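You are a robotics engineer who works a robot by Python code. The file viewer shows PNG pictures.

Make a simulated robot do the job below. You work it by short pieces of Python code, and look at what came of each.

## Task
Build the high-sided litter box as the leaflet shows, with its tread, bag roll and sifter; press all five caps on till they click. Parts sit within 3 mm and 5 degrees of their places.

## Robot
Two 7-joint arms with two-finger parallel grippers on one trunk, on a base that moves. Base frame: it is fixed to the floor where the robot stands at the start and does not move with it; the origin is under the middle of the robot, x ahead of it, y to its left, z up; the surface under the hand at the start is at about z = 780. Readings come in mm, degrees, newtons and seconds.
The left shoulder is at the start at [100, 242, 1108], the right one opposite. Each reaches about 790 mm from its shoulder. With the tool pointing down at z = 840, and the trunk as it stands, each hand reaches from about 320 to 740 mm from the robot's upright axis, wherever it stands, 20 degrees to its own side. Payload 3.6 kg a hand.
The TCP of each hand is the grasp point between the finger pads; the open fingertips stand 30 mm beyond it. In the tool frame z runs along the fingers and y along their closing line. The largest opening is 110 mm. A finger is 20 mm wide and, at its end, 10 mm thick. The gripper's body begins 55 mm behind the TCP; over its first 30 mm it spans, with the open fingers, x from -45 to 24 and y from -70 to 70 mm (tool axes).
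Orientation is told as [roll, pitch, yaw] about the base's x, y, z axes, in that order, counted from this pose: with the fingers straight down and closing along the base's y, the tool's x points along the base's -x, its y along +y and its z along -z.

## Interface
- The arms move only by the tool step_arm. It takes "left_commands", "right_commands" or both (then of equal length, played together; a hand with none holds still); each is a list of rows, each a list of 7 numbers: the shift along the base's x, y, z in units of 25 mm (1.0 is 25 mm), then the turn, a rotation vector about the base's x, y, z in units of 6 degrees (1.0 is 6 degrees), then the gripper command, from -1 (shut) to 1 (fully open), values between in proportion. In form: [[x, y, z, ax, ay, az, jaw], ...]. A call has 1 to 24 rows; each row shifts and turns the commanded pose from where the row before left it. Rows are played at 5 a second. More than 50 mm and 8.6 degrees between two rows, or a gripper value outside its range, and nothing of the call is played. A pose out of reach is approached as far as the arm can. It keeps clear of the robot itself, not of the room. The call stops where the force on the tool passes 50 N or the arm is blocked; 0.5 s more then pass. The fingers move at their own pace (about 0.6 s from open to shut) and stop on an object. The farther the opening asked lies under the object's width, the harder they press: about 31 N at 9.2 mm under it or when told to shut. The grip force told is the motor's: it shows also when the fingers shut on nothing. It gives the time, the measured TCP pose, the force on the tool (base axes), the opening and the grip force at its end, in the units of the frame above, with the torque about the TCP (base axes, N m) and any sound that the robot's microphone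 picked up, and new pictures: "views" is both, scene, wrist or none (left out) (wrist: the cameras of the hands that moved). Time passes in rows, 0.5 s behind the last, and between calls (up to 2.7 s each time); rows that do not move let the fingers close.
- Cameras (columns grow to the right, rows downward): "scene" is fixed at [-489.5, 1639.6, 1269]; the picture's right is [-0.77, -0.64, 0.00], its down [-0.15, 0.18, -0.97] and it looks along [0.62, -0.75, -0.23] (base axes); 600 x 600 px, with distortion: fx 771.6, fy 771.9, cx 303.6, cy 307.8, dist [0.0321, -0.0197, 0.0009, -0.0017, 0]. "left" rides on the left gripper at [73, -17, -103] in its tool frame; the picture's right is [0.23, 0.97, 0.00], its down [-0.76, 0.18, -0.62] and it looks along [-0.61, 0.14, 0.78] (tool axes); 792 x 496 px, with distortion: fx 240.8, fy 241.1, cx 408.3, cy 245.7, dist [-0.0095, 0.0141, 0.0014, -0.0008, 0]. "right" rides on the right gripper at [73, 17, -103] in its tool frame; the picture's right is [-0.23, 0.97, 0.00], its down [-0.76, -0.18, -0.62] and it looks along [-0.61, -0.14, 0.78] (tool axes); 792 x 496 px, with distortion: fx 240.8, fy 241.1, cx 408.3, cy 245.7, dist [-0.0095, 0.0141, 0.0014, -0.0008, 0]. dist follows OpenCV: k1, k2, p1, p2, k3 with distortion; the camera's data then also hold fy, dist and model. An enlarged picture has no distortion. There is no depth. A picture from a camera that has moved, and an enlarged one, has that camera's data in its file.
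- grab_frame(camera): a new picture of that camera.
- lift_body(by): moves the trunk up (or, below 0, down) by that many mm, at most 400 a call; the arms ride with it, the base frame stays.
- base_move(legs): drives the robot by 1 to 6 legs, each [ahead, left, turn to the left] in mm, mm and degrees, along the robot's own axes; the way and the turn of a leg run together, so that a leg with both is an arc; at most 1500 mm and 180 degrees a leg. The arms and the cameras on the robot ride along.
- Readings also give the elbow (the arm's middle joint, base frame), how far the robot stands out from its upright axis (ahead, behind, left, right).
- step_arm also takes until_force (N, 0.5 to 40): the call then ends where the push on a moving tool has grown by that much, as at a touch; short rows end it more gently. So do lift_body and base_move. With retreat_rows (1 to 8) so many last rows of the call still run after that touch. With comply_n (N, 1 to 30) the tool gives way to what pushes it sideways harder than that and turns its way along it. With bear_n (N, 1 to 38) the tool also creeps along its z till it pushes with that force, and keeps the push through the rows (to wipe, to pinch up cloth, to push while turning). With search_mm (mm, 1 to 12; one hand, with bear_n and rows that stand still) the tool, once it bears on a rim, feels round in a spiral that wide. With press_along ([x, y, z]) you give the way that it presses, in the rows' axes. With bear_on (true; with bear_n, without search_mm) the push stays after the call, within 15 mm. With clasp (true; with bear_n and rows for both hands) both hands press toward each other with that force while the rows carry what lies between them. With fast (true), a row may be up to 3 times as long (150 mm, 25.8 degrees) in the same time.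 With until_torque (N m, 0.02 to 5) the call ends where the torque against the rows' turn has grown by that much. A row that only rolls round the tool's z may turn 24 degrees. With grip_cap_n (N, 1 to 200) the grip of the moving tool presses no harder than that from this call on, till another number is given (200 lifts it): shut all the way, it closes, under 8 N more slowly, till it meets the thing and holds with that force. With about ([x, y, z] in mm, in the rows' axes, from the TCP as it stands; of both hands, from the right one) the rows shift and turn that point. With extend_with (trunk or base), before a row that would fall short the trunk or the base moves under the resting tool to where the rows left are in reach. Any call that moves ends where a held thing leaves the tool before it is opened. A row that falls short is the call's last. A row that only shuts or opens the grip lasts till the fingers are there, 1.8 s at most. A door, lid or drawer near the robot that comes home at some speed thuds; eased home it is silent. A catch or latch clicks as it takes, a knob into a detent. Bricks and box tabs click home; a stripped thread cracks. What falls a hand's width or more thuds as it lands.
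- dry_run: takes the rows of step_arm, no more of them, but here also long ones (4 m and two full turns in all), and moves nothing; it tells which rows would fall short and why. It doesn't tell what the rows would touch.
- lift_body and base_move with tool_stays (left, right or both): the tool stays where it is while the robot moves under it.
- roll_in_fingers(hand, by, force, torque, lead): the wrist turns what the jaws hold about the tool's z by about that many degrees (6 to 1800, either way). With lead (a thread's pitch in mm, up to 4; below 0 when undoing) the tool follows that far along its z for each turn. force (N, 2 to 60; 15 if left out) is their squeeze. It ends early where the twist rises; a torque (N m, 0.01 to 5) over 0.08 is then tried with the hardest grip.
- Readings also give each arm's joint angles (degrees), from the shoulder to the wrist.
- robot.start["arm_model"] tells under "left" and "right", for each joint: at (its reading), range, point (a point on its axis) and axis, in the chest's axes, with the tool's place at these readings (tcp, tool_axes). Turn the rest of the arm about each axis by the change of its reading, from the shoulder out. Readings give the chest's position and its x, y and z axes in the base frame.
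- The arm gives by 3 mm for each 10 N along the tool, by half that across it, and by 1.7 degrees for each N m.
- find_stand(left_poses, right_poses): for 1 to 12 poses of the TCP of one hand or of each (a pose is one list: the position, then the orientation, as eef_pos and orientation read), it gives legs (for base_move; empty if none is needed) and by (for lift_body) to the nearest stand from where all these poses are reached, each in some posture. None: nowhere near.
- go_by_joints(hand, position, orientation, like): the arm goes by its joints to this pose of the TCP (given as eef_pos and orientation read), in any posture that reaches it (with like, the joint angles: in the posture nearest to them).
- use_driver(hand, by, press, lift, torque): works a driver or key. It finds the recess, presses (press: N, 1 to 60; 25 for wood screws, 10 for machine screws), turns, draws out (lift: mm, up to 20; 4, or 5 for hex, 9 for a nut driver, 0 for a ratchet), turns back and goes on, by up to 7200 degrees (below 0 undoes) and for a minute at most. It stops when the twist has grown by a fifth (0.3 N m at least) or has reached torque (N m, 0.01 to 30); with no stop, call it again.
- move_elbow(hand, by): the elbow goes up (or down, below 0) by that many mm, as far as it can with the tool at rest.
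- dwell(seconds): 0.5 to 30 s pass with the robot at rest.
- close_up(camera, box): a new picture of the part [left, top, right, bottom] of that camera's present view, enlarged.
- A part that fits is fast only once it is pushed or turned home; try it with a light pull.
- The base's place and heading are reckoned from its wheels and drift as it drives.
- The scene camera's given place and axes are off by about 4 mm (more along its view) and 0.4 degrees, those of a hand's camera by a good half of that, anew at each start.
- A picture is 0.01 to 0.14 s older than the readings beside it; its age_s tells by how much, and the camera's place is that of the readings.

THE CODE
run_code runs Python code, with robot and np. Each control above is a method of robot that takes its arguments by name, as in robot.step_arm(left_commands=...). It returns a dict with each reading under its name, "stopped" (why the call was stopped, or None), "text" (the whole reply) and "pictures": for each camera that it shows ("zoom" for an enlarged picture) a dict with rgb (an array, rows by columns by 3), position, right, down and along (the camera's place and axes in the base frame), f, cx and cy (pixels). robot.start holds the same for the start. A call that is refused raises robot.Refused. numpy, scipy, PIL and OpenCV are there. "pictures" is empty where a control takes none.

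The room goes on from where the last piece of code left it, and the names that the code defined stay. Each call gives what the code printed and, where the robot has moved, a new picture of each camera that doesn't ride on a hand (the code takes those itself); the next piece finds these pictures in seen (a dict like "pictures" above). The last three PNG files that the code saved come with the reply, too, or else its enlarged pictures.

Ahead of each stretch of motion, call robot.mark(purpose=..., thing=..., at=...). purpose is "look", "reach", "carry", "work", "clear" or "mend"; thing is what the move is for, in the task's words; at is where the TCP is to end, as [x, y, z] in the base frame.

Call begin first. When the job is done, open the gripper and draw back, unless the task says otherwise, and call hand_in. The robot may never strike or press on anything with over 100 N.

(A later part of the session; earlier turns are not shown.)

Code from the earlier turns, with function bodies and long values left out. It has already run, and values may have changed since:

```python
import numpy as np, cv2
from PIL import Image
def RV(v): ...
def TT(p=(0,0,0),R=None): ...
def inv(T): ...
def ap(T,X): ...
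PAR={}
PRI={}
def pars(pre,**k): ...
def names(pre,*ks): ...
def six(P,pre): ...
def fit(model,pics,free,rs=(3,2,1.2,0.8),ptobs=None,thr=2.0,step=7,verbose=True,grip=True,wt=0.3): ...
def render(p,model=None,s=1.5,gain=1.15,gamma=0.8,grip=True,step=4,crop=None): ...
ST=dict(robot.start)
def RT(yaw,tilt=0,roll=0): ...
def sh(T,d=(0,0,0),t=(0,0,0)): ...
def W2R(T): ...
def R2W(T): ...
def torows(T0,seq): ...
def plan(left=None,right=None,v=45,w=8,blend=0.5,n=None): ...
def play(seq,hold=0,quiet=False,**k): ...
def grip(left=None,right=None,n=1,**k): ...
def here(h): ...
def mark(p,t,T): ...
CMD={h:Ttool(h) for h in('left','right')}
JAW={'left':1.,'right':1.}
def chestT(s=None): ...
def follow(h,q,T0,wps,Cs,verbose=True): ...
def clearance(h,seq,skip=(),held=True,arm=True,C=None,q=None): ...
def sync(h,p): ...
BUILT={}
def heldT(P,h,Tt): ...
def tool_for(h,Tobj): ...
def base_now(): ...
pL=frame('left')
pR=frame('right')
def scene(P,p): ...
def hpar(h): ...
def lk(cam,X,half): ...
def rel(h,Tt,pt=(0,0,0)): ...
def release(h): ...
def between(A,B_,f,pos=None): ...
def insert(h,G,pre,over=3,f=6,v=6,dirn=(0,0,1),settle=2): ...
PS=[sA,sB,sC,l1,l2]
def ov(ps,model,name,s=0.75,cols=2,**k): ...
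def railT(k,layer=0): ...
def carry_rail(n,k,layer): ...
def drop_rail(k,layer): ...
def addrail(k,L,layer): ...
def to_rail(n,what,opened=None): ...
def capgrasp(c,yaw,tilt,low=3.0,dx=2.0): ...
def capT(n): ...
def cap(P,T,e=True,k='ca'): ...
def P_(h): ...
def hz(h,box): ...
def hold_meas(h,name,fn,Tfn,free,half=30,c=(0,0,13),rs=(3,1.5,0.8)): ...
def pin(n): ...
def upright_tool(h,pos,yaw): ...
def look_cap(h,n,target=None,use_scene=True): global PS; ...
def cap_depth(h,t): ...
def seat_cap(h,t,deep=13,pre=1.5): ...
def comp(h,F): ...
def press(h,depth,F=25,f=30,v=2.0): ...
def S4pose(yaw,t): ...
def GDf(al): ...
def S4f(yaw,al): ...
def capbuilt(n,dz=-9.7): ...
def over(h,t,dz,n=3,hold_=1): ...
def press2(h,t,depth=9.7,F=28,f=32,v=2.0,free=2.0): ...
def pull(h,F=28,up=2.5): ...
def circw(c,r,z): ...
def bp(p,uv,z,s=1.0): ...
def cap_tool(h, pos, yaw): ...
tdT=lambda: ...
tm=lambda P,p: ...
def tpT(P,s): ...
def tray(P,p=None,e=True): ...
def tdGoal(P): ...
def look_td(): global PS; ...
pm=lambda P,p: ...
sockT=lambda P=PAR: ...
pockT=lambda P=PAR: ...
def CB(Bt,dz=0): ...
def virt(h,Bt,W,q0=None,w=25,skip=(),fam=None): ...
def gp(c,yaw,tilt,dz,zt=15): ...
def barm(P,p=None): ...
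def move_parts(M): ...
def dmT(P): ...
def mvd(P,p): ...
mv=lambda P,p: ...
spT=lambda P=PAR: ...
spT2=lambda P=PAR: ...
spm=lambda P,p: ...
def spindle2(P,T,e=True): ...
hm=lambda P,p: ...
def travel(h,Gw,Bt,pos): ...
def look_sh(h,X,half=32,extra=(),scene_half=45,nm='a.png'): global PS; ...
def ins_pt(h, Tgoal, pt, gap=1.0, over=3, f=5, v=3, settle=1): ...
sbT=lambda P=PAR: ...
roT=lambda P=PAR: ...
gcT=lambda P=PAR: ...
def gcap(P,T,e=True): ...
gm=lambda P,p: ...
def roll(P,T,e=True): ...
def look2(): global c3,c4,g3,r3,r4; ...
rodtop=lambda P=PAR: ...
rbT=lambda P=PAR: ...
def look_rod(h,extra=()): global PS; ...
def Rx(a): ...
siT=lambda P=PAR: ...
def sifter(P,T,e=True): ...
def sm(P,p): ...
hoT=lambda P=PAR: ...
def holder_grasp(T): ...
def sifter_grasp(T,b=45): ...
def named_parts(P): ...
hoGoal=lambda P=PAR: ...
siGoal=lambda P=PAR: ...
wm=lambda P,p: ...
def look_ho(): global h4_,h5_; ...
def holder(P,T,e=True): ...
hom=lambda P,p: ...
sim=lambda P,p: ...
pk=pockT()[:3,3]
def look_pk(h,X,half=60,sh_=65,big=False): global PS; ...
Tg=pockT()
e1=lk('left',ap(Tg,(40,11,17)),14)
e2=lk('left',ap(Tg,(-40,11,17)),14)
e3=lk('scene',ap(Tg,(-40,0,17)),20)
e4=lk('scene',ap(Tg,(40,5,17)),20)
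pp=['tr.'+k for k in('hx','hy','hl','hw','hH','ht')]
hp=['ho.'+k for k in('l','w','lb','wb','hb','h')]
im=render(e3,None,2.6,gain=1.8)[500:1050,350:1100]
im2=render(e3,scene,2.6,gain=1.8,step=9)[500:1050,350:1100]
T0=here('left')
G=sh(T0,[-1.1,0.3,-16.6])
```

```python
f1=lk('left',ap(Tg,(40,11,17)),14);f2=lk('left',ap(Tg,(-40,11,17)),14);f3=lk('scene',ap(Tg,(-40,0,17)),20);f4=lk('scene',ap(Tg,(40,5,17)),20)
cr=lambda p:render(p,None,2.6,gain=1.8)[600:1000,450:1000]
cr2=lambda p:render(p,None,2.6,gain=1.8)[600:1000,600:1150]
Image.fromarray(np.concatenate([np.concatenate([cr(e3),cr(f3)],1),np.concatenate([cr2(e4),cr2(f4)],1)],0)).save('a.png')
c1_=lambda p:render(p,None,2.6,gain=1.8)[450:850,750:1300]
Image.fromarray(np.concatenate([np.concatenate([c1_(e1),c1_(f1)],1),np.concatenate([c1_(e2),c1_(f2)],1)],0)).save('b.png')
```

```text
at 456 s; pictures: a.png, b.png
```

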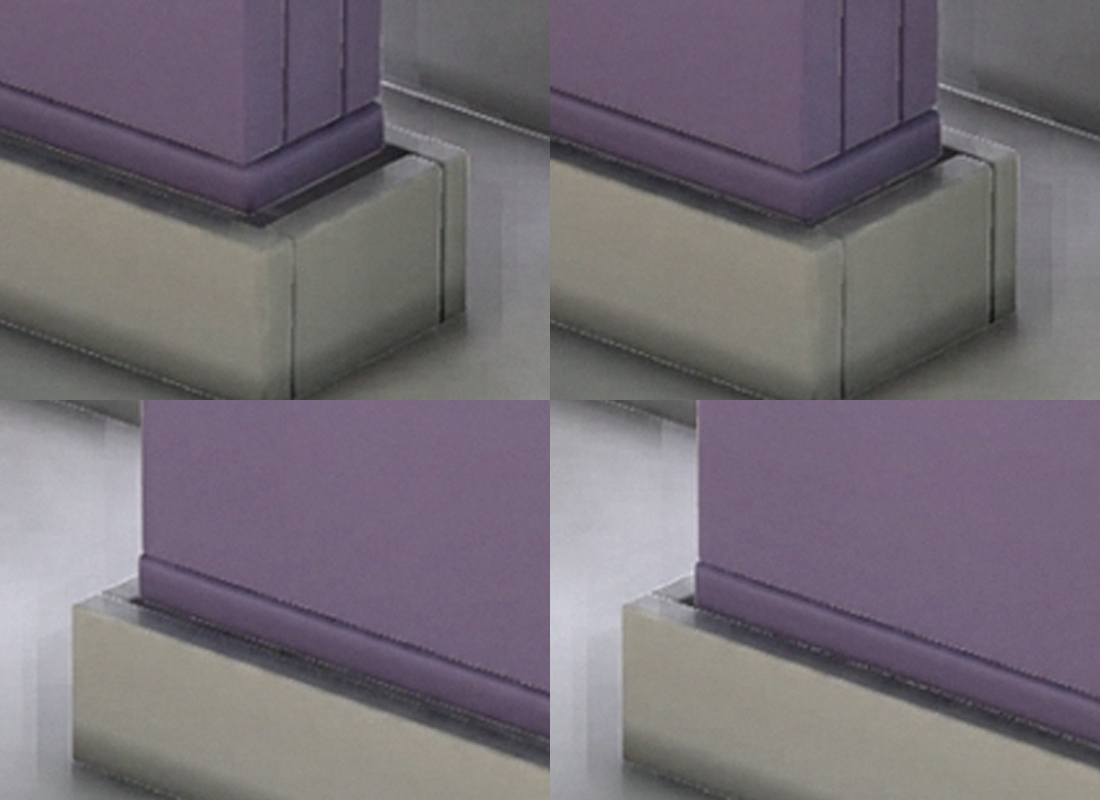

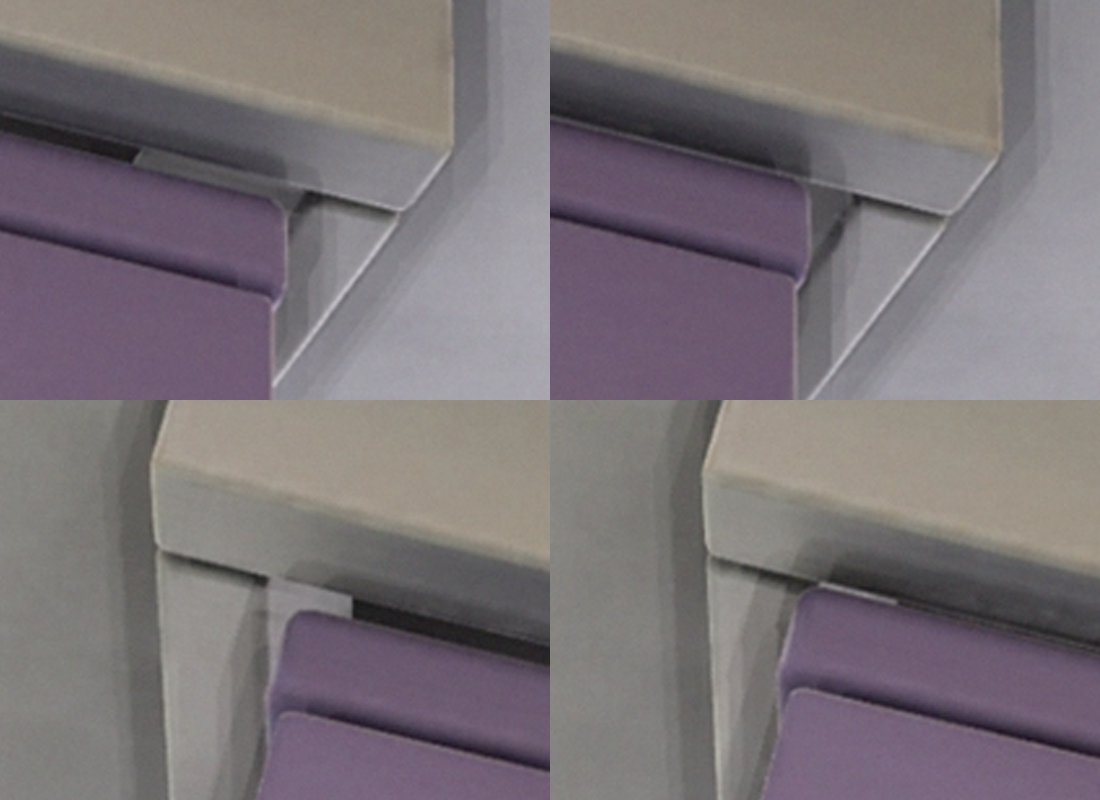

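```python
T0=here('left')
pts=[(0.3,-0.2,-0.5),(0.7,-0.45,-1.2),(1.1,-0.7,-1.6),(1.4,-0.9,-1.8),(1.7,-1.1,-2.0),(1.7,-1.1,-2.0)]
r=play({'left':[(W2R(sh(T0,p)),-1.) for p in pts]},until_force=7)
g1_=lk('left',ap(Tg,(40,11,17)),14);g2_=lk('left',ap(Tg,(-40,11,17)),14);g3_=lk('scene',ap(Tg,(-40,0,17)),20)
Image.fromarray(np.concatenate([c1_(g1_),c1_(g2_),cr(g3_)],1)).save('b.png')
cm=CMD['left'].copy();look_pk('left',pk+[0,0,30]);rel('left',hoGoal());print(W2R(here('left'))[:3,3],cm[:3,3])
```

```text
t 457.8 stop None
 L pos [104.5, 816.2, 860.5] ori [-0.5, -30.2, -85.8] F [-1.3, 0.2, 3.1] M [0.03, 0.16, -0.02] open 78.2 grip 31.1 elbow [-58, 1151, 1088]
  left joints allow a turn about the tool's z of: [150.0, -180.0]
  k250.x 0.30(0.10), k250.y -0.38(0.13), k250.z -0.24(0.13), k250.rx 0.07(0.09), k250.ry 0.05(0.10), k250.rz 0.13(0.05), hleft.x 0.16(0.16), hleft.y -0.07(0.16), hleft.z 0.28(0.20), hleft.rx 0.14(0.25), hleft.ry -0.63(0.18), hleft.rz 0.10(0.16)
  med|res| mm: ['0.10/739/763', '0.10/320/335', '0.11/473/491', '0.19/722/751']
left point off [ 1.12 -0.05 16.41] rot [ 0.51 -0.45 -0.3 ]
[105.42 817.75 860.07] [106.83 818.06 858.48]
at 458 s; pictures: scene, b.png, a.png
```

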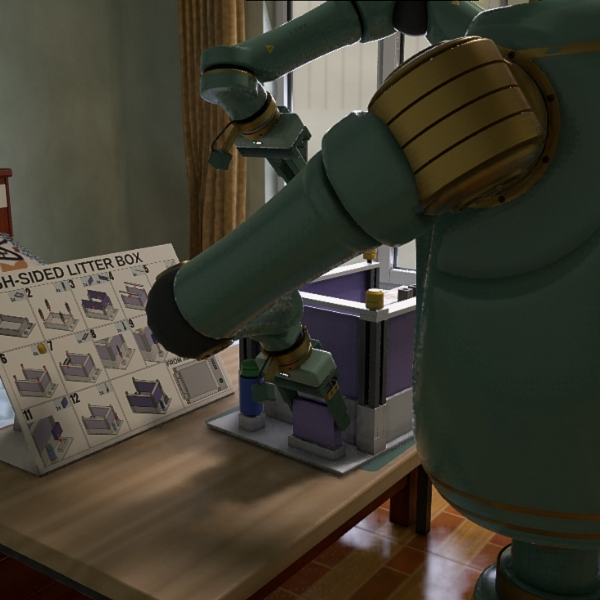

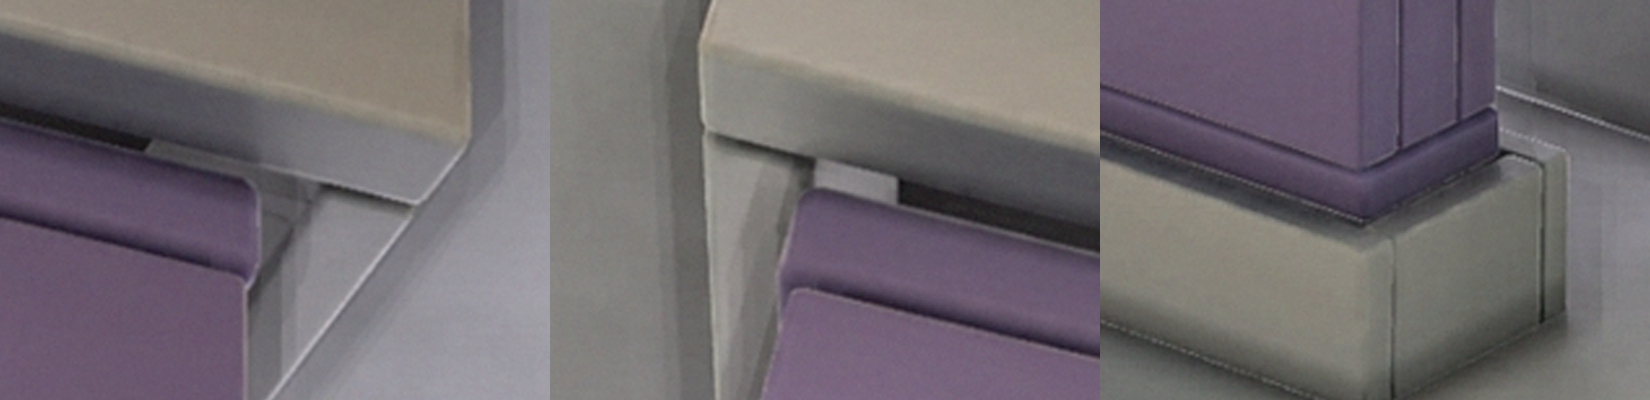

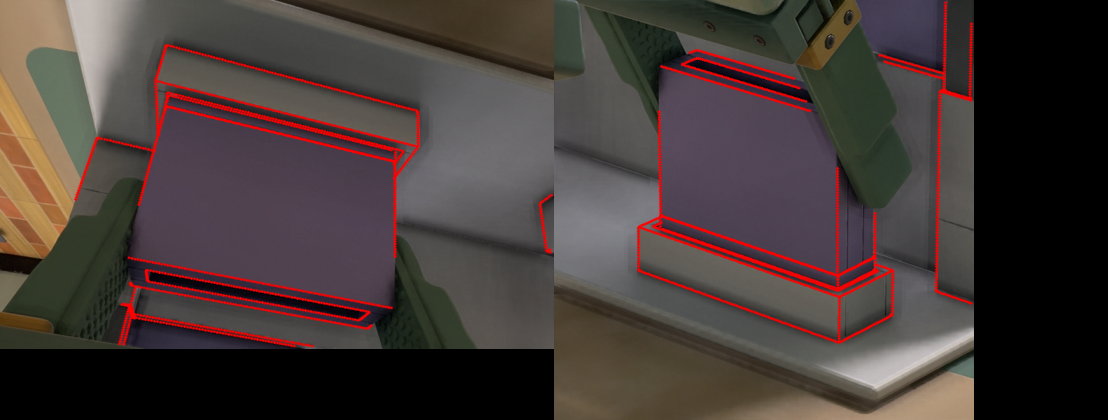

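```python
CMD['left']=cm;T0=here('left')
r=play({'left':[(W2R(sh(T0,p)),-1.) for p in [(0,0.1,1.3),(0,0.2,2.5),(0,0.2,2.5)]]})
def gaps():
    g1_=lk('left',ap(Tg,(40,11,17)),14);g2_=lk('left',ap(Tg,(-40,11,17)),14);g3_=lk('scene',ap(Tg,(-40,0,17)),20)
    Image.fromarray(np.concatenate([c1_(g1_),c1_(g2_),cr(g3_)],1)).save('b.png')
cm=CMD['left'].copy();look_pk('left',pk+[0,0,30]);rel('left',hoGoal());print(W2R(here('left'))[:3,3],cm[:3,3]);gaps()
```

```text
t 458.5 stop None
 L pos [105.5, 816.1, 862.5] ori [-0.1, -30.3, -86.0] F [0.7, -0.5, -0.7] M [-0.02, 0.01, -0.04] open 78.2 grip 30.8 elbow [-58, 1151, 1088]
  left joints allow a turn about the tool's z of: [150.0, -180.0]
  k252.x 0.49(0.10), k252.y -0.08(0.13), k252.z 0.97(0.13), k252.rx 0.15(0.09), k252.ry 0.05(0.10), k252.rz 0.10(0.05), hleft.x 0.20(0.16), hleft.y -0.05(0.16), hleft.z 0.24(0.20), hleft.rx 0.20(0.26), hleft.ry -0.57(0.18), hleft.rz 0.10(0.16)
  med|res| mm: ['0.10/745/768', '0.12/326/346', '0.12/472/491', '0.16/712/752']
left point off [ 0.08  0.67 16.73] rot [ 0.57 -0.18 -0.23]
[106.22 817.09 860.37] [106.81 818.26 860.98]
at 459 s; pictures: scene, a.png, b.png
```

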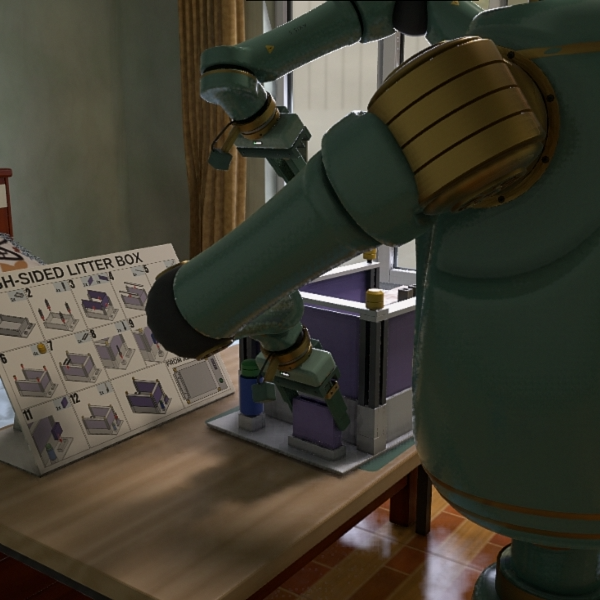

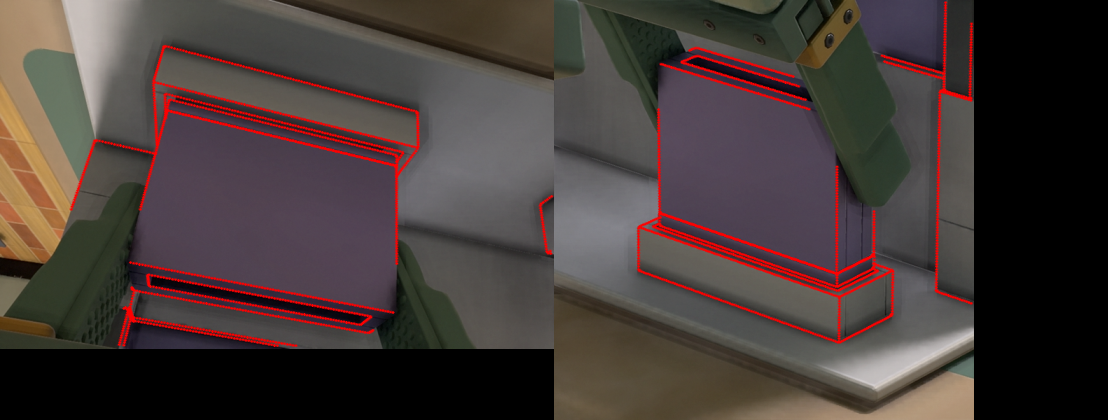

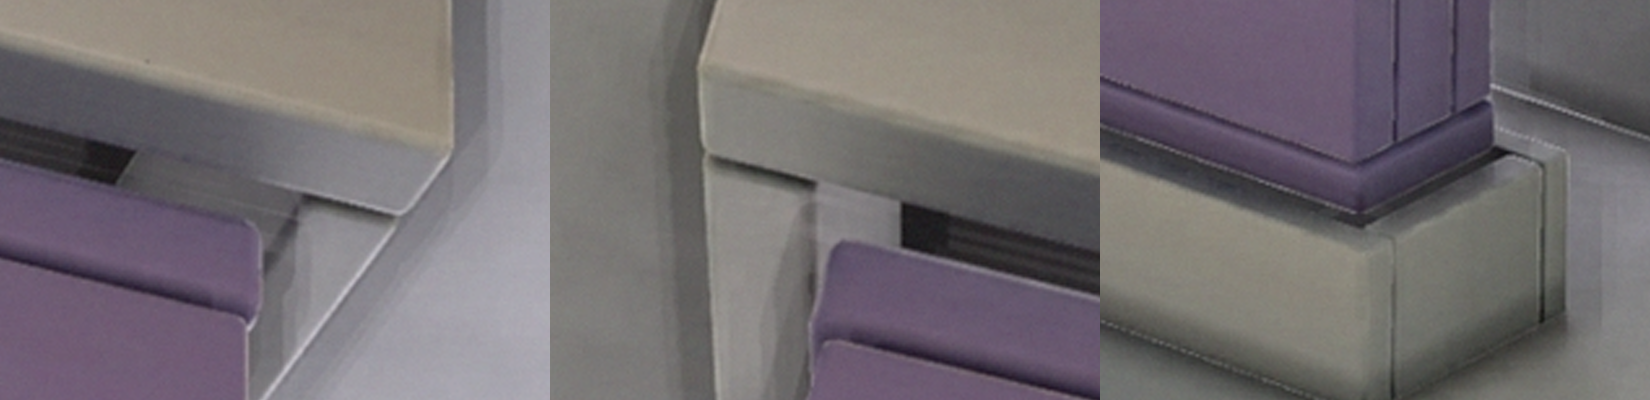

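```python
T0=here('left');Th=heldT(PAR,'left',T0);c=Th[:3,3].copy()
def tip(a,d): return TT(c+np.array(d,float),RV([a,0,0]))@TT(-c)@T0
pts=[(-2.5,(0,0.2,0.0)),(-5,(0.1,0.3,-0.3)),(-5,(0.1,0.4,-1.0)),(-5,(0.2,1.1,-1.3)),(-5,(0.2,1.7,-1.6)),(-4,(0.2,1.7,-3)),(-2,(0.2,1.3,-5)),(-0.3,(0.2,1.0,-7)),(-0.3,(0.2,1.0,-7))]
r=play({'left':[(W2R(tip(a,d)),-1.) for a,d in pts]},until_force=7)
cm=CMD['left'].copy();look_pk('left',pk+[0,0,30]);rel('left',hoGoal());print(W2R(here('left'))[:3,3],cm[:3,3]);gaps()
```

```text
(left off its aim by 7.8 mm 3.8 deg; aim reset)
t 460.6 stop stopped in row 8 (left hand): the force on the tool changed by as much as was asked; the commanded pose now lies on the row's line, as far along as the tool got
 L pos [105.2, 820.2, 861.2] ori [-0.5, -34.3, -85.8] F [-0.3, -0.2, -0.8] M [0.0, 0.03, 0.01] open 78.2 grip 31.3 elbow [-62, 1160, 1079]
  left joints allow a turn about the tool's z of: [150.0, -190.0] | stopped in row 8 (left hand): the force on the tool changed by as much as was asked; the commanded pose now lies on the row's line, as far along as the tool got
  k253.x 1.54(0.09), k253.y 0.28(0.14), k253.z -0.61(0.12), k253.rx 0.11(0.09), k253.ry 0.03(0.09), k253.rz 0.13(0.05), hleft.x 0.16(0.15), hleft.y -0.07(0.15), hleft.z 0.31(0.19), hleft.rx 0.12(0.24), hleft.ry -0.64(0.17), hleft.rz 0.08(0.15)
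  med|res| mm: ['0.10/760/784', '0.09/338/356', '0.10/478/502', '0.16/696/749']
left point off [ 0.24 -0.36 17.37] rot [ 4.75 -0.34 -0.15]
[105.86 822.37 860.42] [105.69 820.74 860.79]
at 461 s; pictures: scene, a.png, b.png
```

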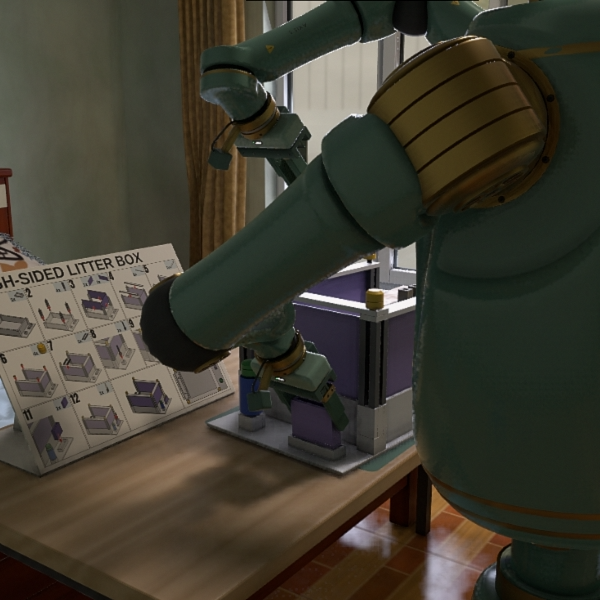

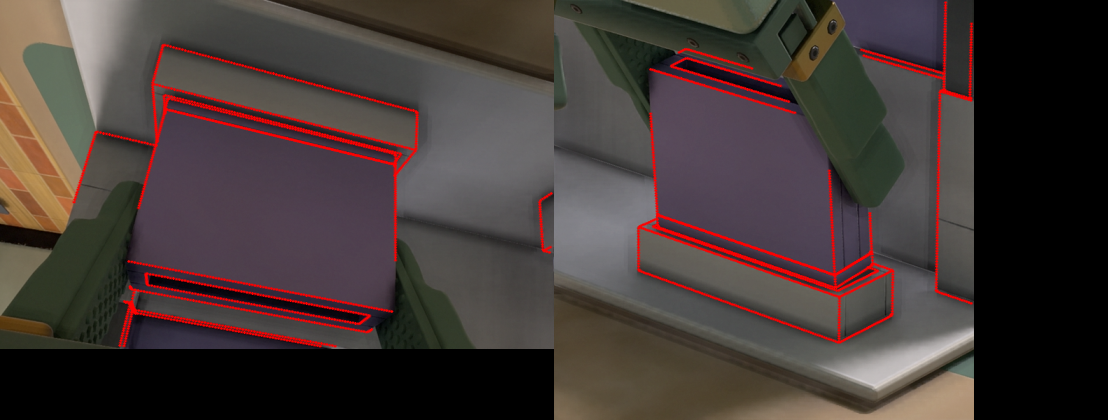

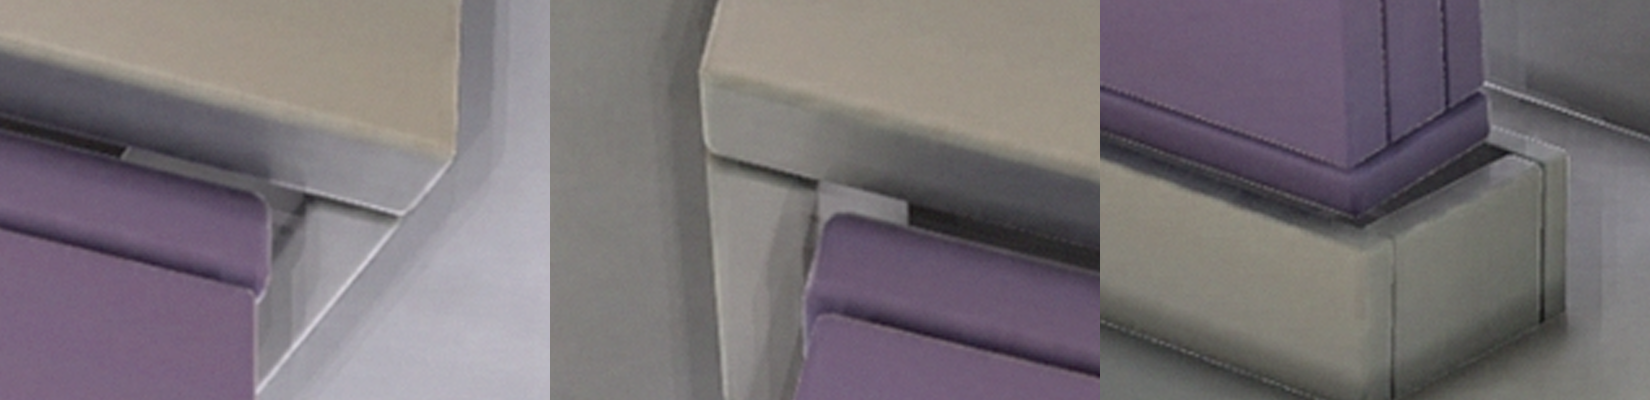

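```python
T0=here('left')
pts=[(0.6,0,-0.1),(1.1,0,-0.5),(1.5,0,-0.9),(1.8,0,-1.3),(1.8,0,-1.7),(1.8,0,-1.7)]
r=play({'left':[(W2R(sh(T0,p)),-1.) for p in pts]},until_force=7)
cm=CMD['left'].copy();look_pk('left',pk+[0,0,30]);rel('left',hoGoal());print(W2R(here('left'))[:3,3],cm[:3,3]);gaps()
```

```text
t 462.0 stop None
 L pos [106.6, 821.3, 859.7] ori [-0.6, -34.3, -85.8] F [-0.8, -1.3, 0.0] M [0.02, 0.04, -0.04] open 78.2 grip 31.0 elbow [-63, 1160, 1078]
  left joints allow a turn about the tool's z of: [150.0, -190.0]
  k255.x 0.28(0.09), k255.y -1.45(0.14), k255.z 0.00(0.13), k255.rx 0.12(0.09), k255.ry 0.02(0.09), k255.rz 0.14(0.05), hleft.x 0.17(0.15), hleft.y -0.06(0.16), hleft.z 0.30(0.20), hleft.rx 0.13(0.25), hleft.ry -0.74(0.19), hleft.rz 0.09(0.16)
  med|res| mm: ['0.09/708/736', '0.09/312/338', '0.08/416/464', '0.18/652/703']
left point off [-1.06 -0.28 16.31] rot [ 4.78 -0.47 -0.23]
[107.3  822.4  859.35] [107.65 822.53 858.72]
at 462 s; pictures: scene, a.png, b.png
```

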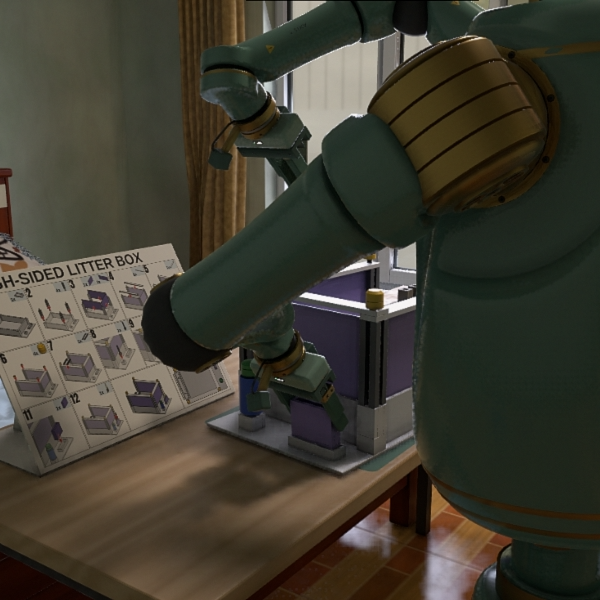

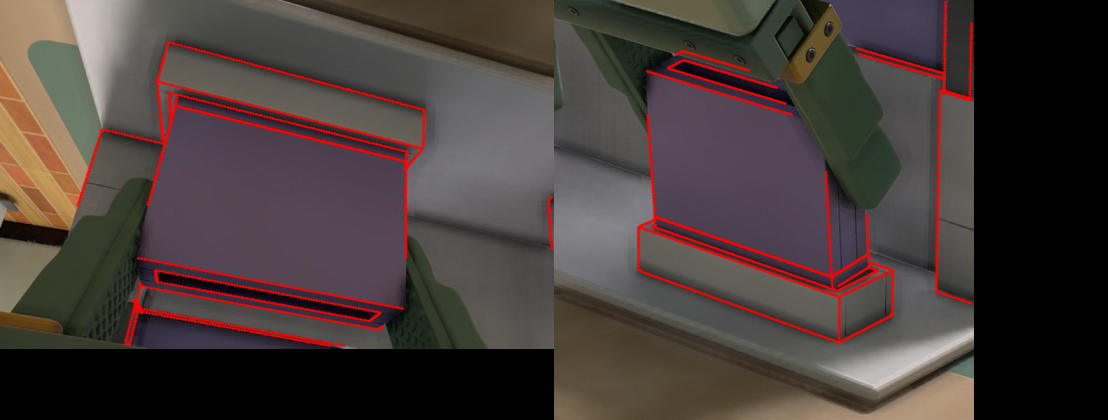

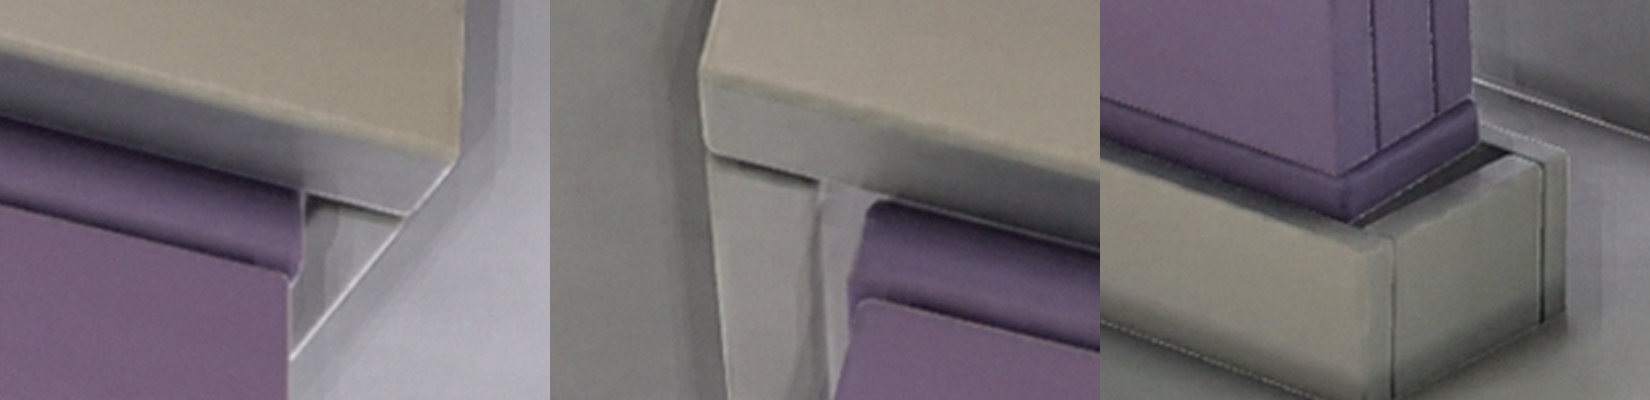

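```python
CMD['left']=cm;T0=here('left');Th=heldT(PAR,'left',T0);c=Th[:3,3].copy()
pts=[(0.7,(-0.2,0.1,-1)),(2,(-0.3,0.1,-2.2)),(3.5,(-0.5,0,-3.8)),(4.5,(-0.7,-0.2,-6)),(4.6,(-0.8,-0.3,-8.5)),(4.6,(-0.8,-0.3,-11)),(4.6,(-0.8,-0.3,-13.5)),(4.6,(-0.8,-0.3,-16)),(4.6,(-0.8,-0.3,-18.5)),(4.6,(-0.8,-0.3,-18.5))]
r=play({'left':[(W2R(tip(a,d)),-1.) for a,d in pts]},until_force=6)
cm=CMD['left'].copy();look_pk('left',pk+[0,0,30]);rel('left',hoGoal());print(W2R(here('left'))[:3,3],cm[:3,3]);gaps()
```

```text
(left off its aim by 4.3 mm 0.4 deg; aim reset)
t 464.4 stop stopped in row 9 (left hand): the force on the tool changed by as much as was asked; the commanded pose now lies on the row's line, as far along as the tool got
 L pos [107.1, 815.0, 845.7] ori [-0.8, -30.1, -85.7] F [-0.4, -0.1, -0.7] M [-0.03, 0.07, -0.02] open 78.2 grip 30.8 elbow [-57, 1140, 1082]
  left joints allow a turn about the tool's z of: [150.0, -180.0] | stopped in row 9 (left hand): the force on the tool changed by as much as was asked; the commanded pose now lies on the row's line, as far along as the tool got
  k257.x -0.24(0.11), k257.y 0.32(0.14), k257.z 0.59(0.17), k257.rx 0.09(0.10), k257.ry 0.04(0.13), k257.rz 0.06(0.06), hleft.x 0.24(0.17), hleft.y -0.06(0.17), hleft.z 0.17(0.23), hleft.rx 0.27(0.31), hleft.ry -0.52(0.33), hleft.rz 0.19(0.24)
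  med|res| mm: ['0.10/494/594', '0.11/225/238', '0.13/357/370', '0.13/543/558']
left point off [-0.85  0.23  1.14] rot [ 0.32 -0.74 -0.38]
[107.72 817.3  844.76] [107.37 817.78 845.15]
at 464 s; pictures: scene, a.png, b.png
```

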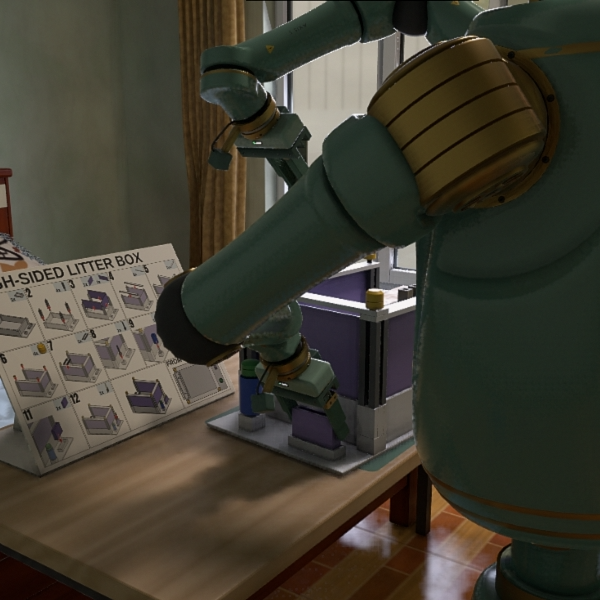

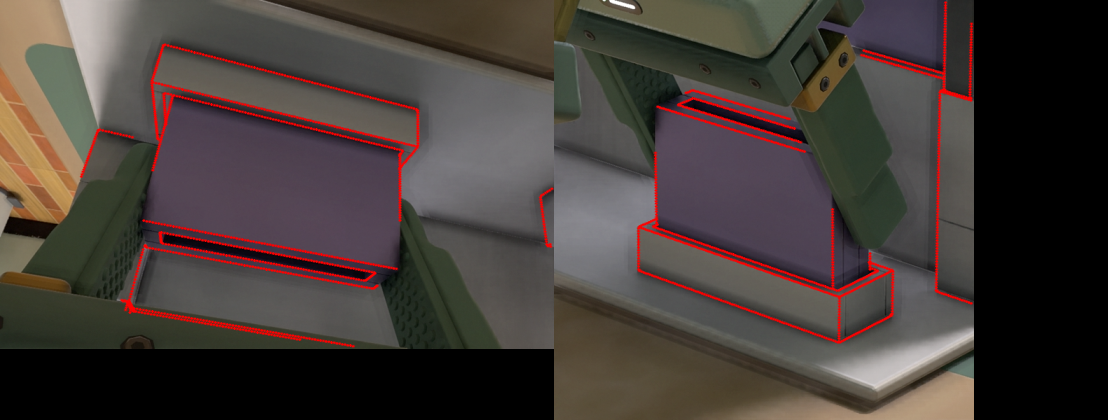

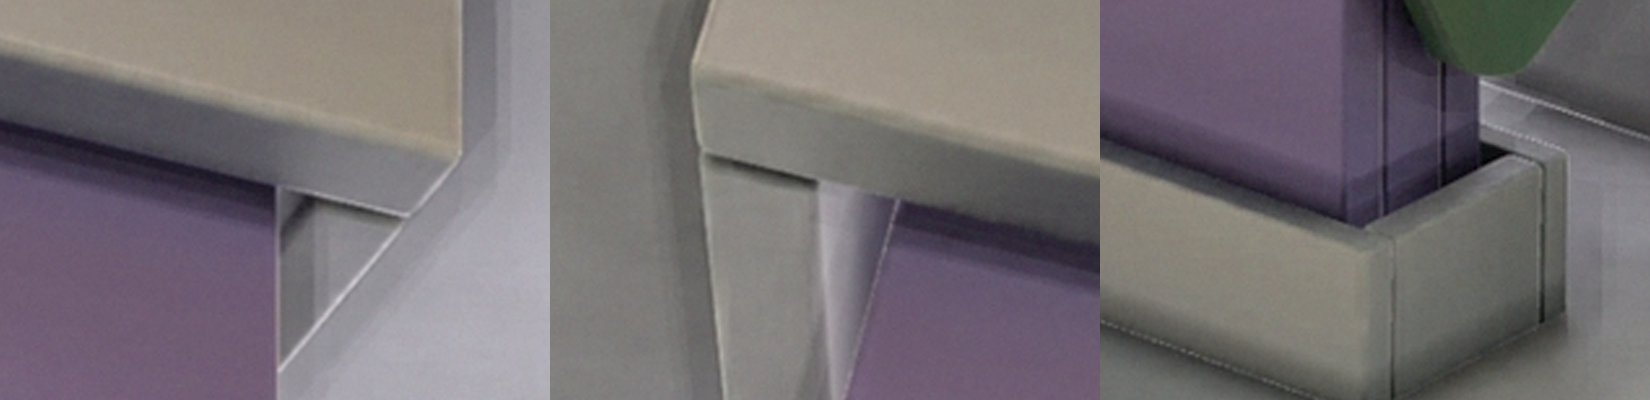

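```python
mark('clear','holder',sh(here('left'),[0,35,60]))
grip(left=98,n=2)
release('left');pars('hb',x=(0.5,1),y=(0,1),z=(0.3,0.5),rx=(0,0.3),ry=(0,0.3),rz=(0,0.7))
hbT=lambda P=PAR:pockT(P)@six(P,'hb')
BUILT['HO']=lambda P:holder(P,hbT(P))
siGoal=lambda P=PAR:hbT(P)@TT((0,0,P['ho.hb']))
L0=here('left');PLp=base_now()@TT((430,320,1120),RT(-95,30))
WL=[(sh(L0,t=(0,0,-60)),98),(sh(L0,[-10,130,170]),90),(PLp,80)]
GSp=tool_for('right',siGoal());R0=here('right');AS=sh(GSp,[0,0,PAR['ho.h']-PAR['ho.hb']+14])
WR=[between(R0,GSp,0.8,pos=(215,835,1175)),sh(AS,[0,14,80]),sh(AS,[0,0,10]),AS]
sL=plan(WL,None)['left'];sR=plan(None,WR)['right'];print(len(sL),len(sR))
dl=len(sL)-4;sR=[(CMD['right'].copy(),JAW['right'])]*dl+sR;sL=sL+[sL[-1]]*(len(sR)-len(sL))
seq={'left':sL,'right':sR}
d1=clearance('left',sL);d2=clearance('right',sR)
print([int(np.linalg.norm(a[0][:3,3]-b[0][:3,3])) for a,b in zip(sL,sR)])
ii=np.unique(np.round(np.linspace(0,len(sL)-1,min(len(sL),24))).astype(int))
tx=robot.dry_run(**{h+'_commands':torows(CMD[h],[seq[h][i] for i in ii]) for h in seq})['text'];print(tx)
follow('right',np.array(ST['right_joint angles']),R0,WR+[GSp],R2W(chestT()))
```

```text
t 465.1 stop None
 L pos [107.6, 815.8, 846.1] ori [-0.4, -29.8, -85.9] F [-0.7, -0.9, 0.0] M [-0.03, -0.03, 0.01] open 98.3 grip 0.0 elbow [-58, 1143, 1082]
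  left joints allow a turn about the tool's z of: [150.0, -180.0]
14 9
 clear left (19 rows): finger-HO 8@0, finger-tray 19@0, finger-S3 35@0, body-S3 39@0, finger-table 40@0, finger-Wend 48@0 | q [73, 70, -58, 102, 147, -109, -28] margin 17
 clear right (19 rows): held-HO 14@18, finger-Rend 38@17, held-Rend 39@18, held-tray 40@18, held-S3 41@18, finger-S3 41@18 | q [100, 3, -124, 91, -125, 126, -40] margin 16
[354, 329, 312, 302, 300, 316, 343, 374, 408, 443, 457, 454, 446, 438, 434, 437, 449, 463, 470]
every row is in reach
  wp 0 [ 130    0 -125   88 -110  136  -64] minmargin 18 err 0.1 elbow [ 129  718 1424] low 1419
  wp 1 [ 112    1 -123   94 -117  129  -44] minmargin 23 err 0.1 elbow [ 166  719 1337] low 1337
  wp 2 [ 101    3 -124   92 -125  127  -40] minmargin 23 err 0.0 elbow [ 177  711 1278] low 1278
  wp 3 [ 100    3 -124   91 -126  126  -40] minmargin 23 err 0.0 elbow [ 178  712 1269] low 1269
  wp 4 [  89    1 -125   83 -132  123  -39] minmargin 22 err 0.0 elbow [ 172  720 1211] low 1211
at 465 s; pictures: scene
```

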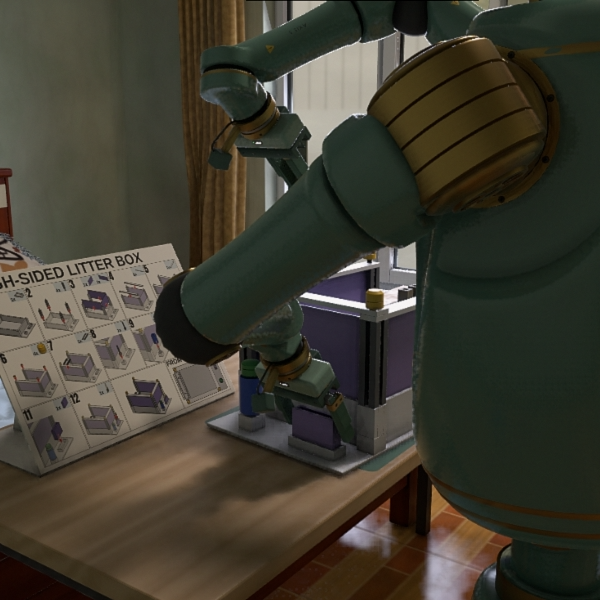

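```python
mark('carry','sifter',GSp)
r=play(seq)
```

```text
t 469.4 stop None
 L pos [37.2, 1271.5, 1121.9] ori [0.5, -29.9, -80.9] F [0.3, -0.8, 0.5] M [-0.01, -0.02, 0.0] open 80.4 grip 0.2 elbow [-264, 1413, 1249]
 R pos [105.9, 832.2, 976.4] ori [0.0, -45.2, -85.3] F [1.4, -0.3, -0.6] M [-0.01, 0.0, 0.03] open 20.9 grip 31.2 elbow [106, 730, 1278]
  left joints allow a turn about the tool's z of: [180.0, -230.0] | right joints allow a turn about the tool's z of: [230.0, -140.0]
at 469 s; pictures: scene
```

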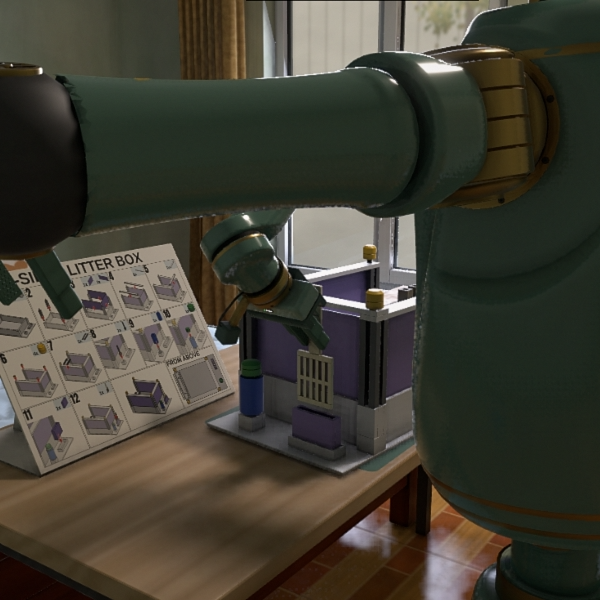

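```python
top=ap(hbT(),(0,0,60))
look_pk('right',top+[0,0,15],half=60,sh_=70,big=True)
fit(scene,PS,names(pR['pid'])+hpar('right')+['hb.x','hb.y','hb.z','hb.rz'],rs=(1.2,0.8,0.5),step=6,thr=1.5);sync('right',pR)
rel('right',siGoal());ov([PS[0],PS[3]],scene,'a.png',0.75,gain=1.5)
```

```text
k261.x 0.41(0.08), k261.y 0.34(0.12), k261.z -0.31(0.10), k261.rx 0.02(0.04), k261.ry -0.21(0.03), k261.rz -0.02(0.02), hright.x 0.38(0.19), hright.y -0.02(0.17), hright.z -0.22(0.23), hright.rx -0.06(0.17), hright.ry -0.13(0.13), hright.rz -0.04(0.14)
  med|res| mm: ['0.08/589/615', '0.12/403/405', '0.18/1142/1159', '0.13/819/904']
  k261.x 0.43(0.08), k261.y 0.36(0.12), k261.z -0.33(0.09), k261.rx 0.02(0.04), k261.ry -0.21(0.03), k261.rz -0.01(0.02), hright.x 0.37(0.18), hright.y -0.04(0.16), hright.z -0.19(0.22), hright.rx -0.08(0.16), hright.ry -0.12(0.12), hright.rz -0.05(0.13), hb.x 0.65(0.11), hb.y 0.43(0.14), hb.z 0.71(0.11), hb.rz -0.04(0.16)
  med|res| mm: ['0.09/678/717', '0.11/470/475', '0.18/1323/1348', '0.10/954/1053']
right point off [ 1.09  2.14 68.5 ] rot [-0.29  0.11  0.31]
at 469 s; pictures: a.png
```

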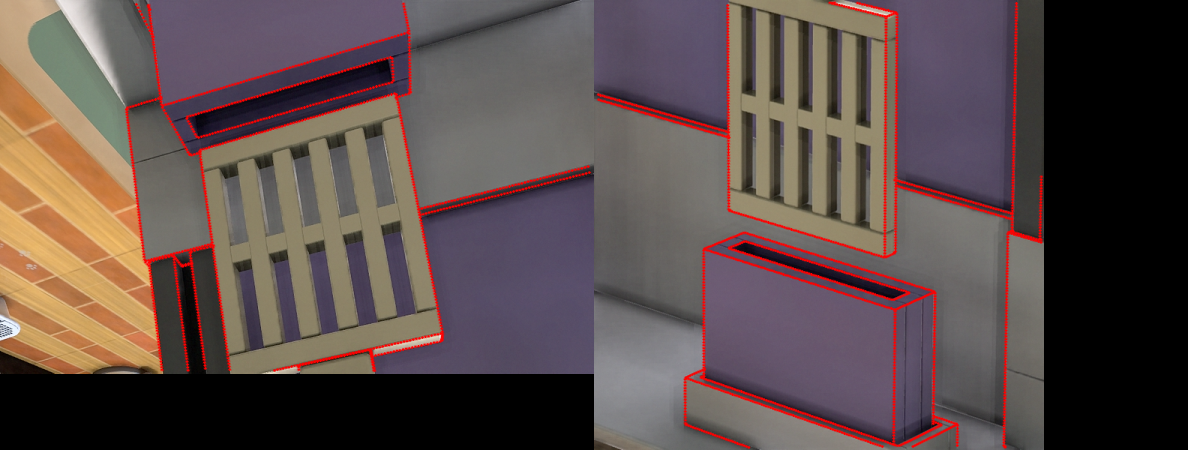

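```python
top=ap(hbT(),(0,0,PAR['ho.h']));r=over('right',top,2.5,n=3,hold_=1)
```

```text
t 470.2 stop None
 R pos [106.1, 831.2, 968.4] ori [0.0, -45.2, -85.4] F [0.3, 0.2, -1.0] M [-0.01, -0.01, 0.02] open 20.9 grip 30.9 elbow [106, 731, 1272]
  right joints allow a turn about the tool's z of: [230.0, -140.0]
at 470 s; pictures: scene
```

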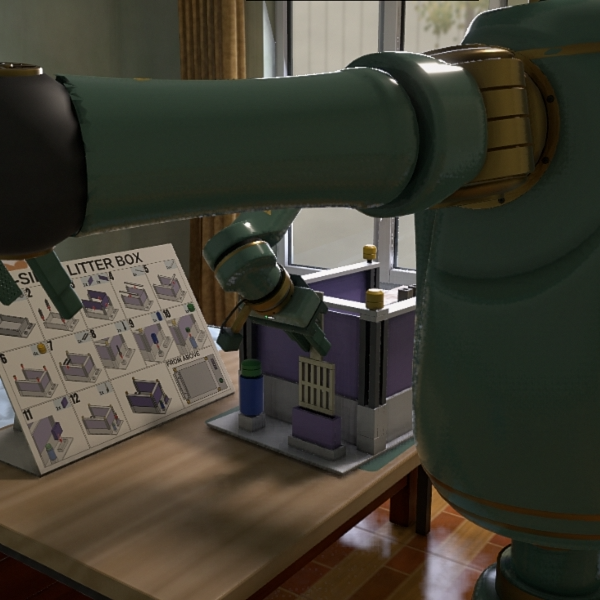

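```python
look_pk('right',top+[0,0,10],half=60,sh_=70);rel('right',siGoal())
D=(inv(siGoal())@heldT(PAR,'right',here('right')))[:3,3]
if abs(D[0])<2 and abs(D[1])<2:
    r=ins_pt('right',siGoal(),(0,0,0),gap=0.5,f=4,v=4,settle=1,over=4)
    look_pk('right',top+[0,0,10],half=70,sh_=80);rel('right',siGoal())
```

```text
k262.x -0.73(0.07), k262.y -0.11(0.12), k262.z -1.79(0.11), k262.rx 0.08(0.05), k262.ry 0.29(0.03), k262.rz -0.06(0.02), hright.x 0.57(0.19), hright.y -0.05(0.17), hright.z -0.18(0.23), hright.rx -0.07(0.17), hright.ry -0.25(0.13), hright.rz 0.01(0.14)
  med|res| mm: ['0.14/591/604', '0.15/375/378', '0.21/1075/1174', '0.12/862/917']
right point off [ 0.51 -0.54 58.85] rot [-0.12  0.1   0.22]
  (right off its aim by 4.2 mm 0.3 deg; aim reset)
t 474.4 stop stopped in row 18 (right hand): the force on the tool changed by as much as was asked; the commanded pose now lies on the row's line, as far along as the tool got
 R pos [102.8, 831.9, 908.5] ori [0.0, -45.3, -85.3] F [-0.4, -1.4, 2.2] M [-0.11, 0.01, -0.01] open 20.9 grip 30.7 elbow [100, 739, 1223]
  right joints allow a turn about the tool's z of: [230.0, -140.0] | stopped in row 18 (right hand): the force on the tool changed by as much as was asked; the commanded pose now lies on the row's line, as far along as the tool got
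 left to go [-3.6  0.6 -2. ]
  k264.x -0.80(0.08), k264.y 0.92(0.13), k264.z -2.08(0.11), k264.rx 0.00(0.06), k264.ry -0.19(0.06), k264.rz 0.02(0.03), hright.x 0.14(0.37), hright.y 0.19(0.24), hright.z -0.04(0.28), hright.rx 0.20(0.34), hright.ry 0.32(0.50), hright.rz 0.00(0.27)
  med|res| mm: ['0.12/590/631', '0.12/344/370', '0.16/668/707', '0.18/819/901']
right point off [-2.75  1.21  0.18] rot [-0.03  0.21  0.13]
at 474 s; pictures: scene, a.png
```

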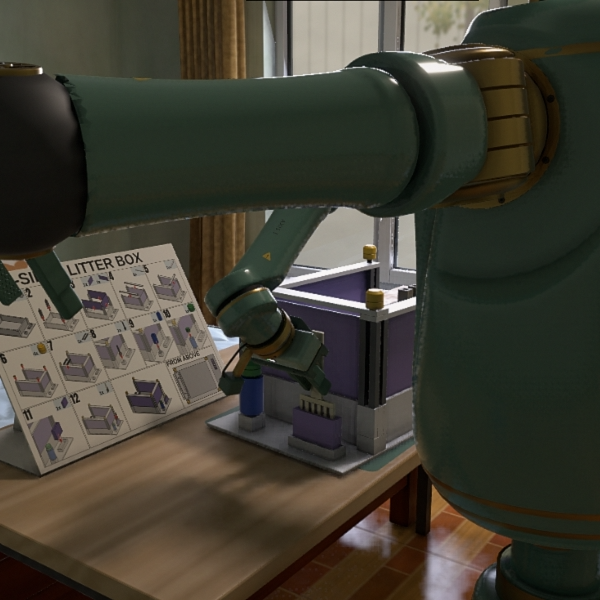

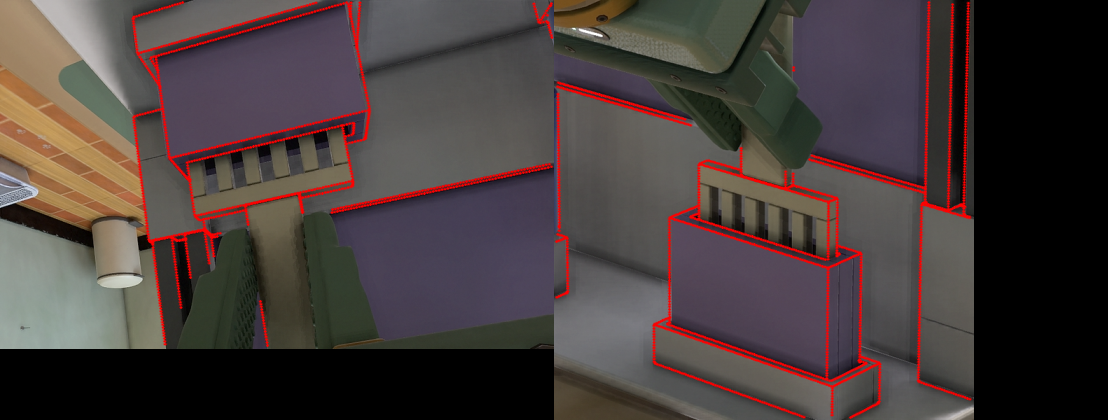

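```python
for k in('hb.x','hb.y'):PRI[k]=(0,1)
fit(scene,PS,names(pR['pid'])+['hb.x','hb.y','hb.rz'],rs=(1.5,1.0,0.6),step=6,thr=1.5);sync('right',pR);rel('right',siGoal())
Ts=heldT(PAR,'right',here('right'));d=0.5*(ap(pockT(),(0,0,0))+ap(hbT(),(0,0,0)))-Ts[:3,3];d[2]=0;print(d)
T0=here('right')
r=play({'right':[(W2R(sh(T0,d*f+[0,0,z])),-1.) for f,z in((0.3,0.8),(0.8,0.8),(1,0.6),(1,0),(1,0))]},until_force=6)
look_pk('right',top+[0,0,10],half=70,sh_=80)
fit(scene,PS,names(pR['pid'])+['hb.x','hb.y','hb.rz'],rs=(1.0,0.6),step=6,thr=1.5);sync('right',pR);rel('right',siGoal())
```

```text
k264.x -0.79(0.08), k264.y 0.93(0.11), k264.z -2.12(0.10), k264.rx 0.01(0.05), k264.ry -0.19(0.06), k264.rz 0.03(0.03), hb.x -0.42(0.11), hb.y 0.47(0.11), hb.rz -0.00(0.22)
  med|res| mm: ['0.12/732/739', '0.12/427/435', '0.16/792/814', '0.16/998/1065']
right point off [-1.69  1.2   0.21] rot [-0.03  0.22  0.09]
[ 1.87 -1.47  0.  ]
t 475.7 stop None
 R pos [106.7, 829.1, 908.7] ori [0.0, -45.2, -85.3] F [0.8, -0.2, 0.9] M [0.0, -0.01, 0.02] open 20.9 grip 31.2 elbow [102, 736, 1221]
  right joints allow a turn about the tool's z of: [230.0, -140.0]
  k266.x 0.51(0.08), k266.y 0.52(0.11), k266.z -1.36(0.10), k266.rx -0.04(0.05), k266.ry -0.26(0.06), k266.rz -0.14(0.03), hright.x 0.08(0.38), hright.y 0.24(0.25), hright.z -0.11(0.29), hright.rx 0.21(0.36), hright.ry 0.41(0.52), hright.rz -0.02(0.29)
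  med|res| mm: ['0.15/632/647', '0.15/383/395', '0.16/680/693', '0.19/842/907']
  k266.x 0.39(0.08), k266.y 0.69(0.11), k266.z -1.51(0.09), k266.rx 0.02(0.05), k266.ry -0.20(0.06), k266.rz -0.13(0.03), hb.x 0.06(0.11), hb.y 0.12(0.10), hb.rz 0.20(0.22)
  med|res| mm: ['0.11/753/764', '0.11/466/474', '0.15/782/798', '0.16/991/1068']
right point off [ 1.18 -0.39  0.51] rot [ 0.23  0.22 -0.1 ]
at 476 s; pictures: scene, a.png
```

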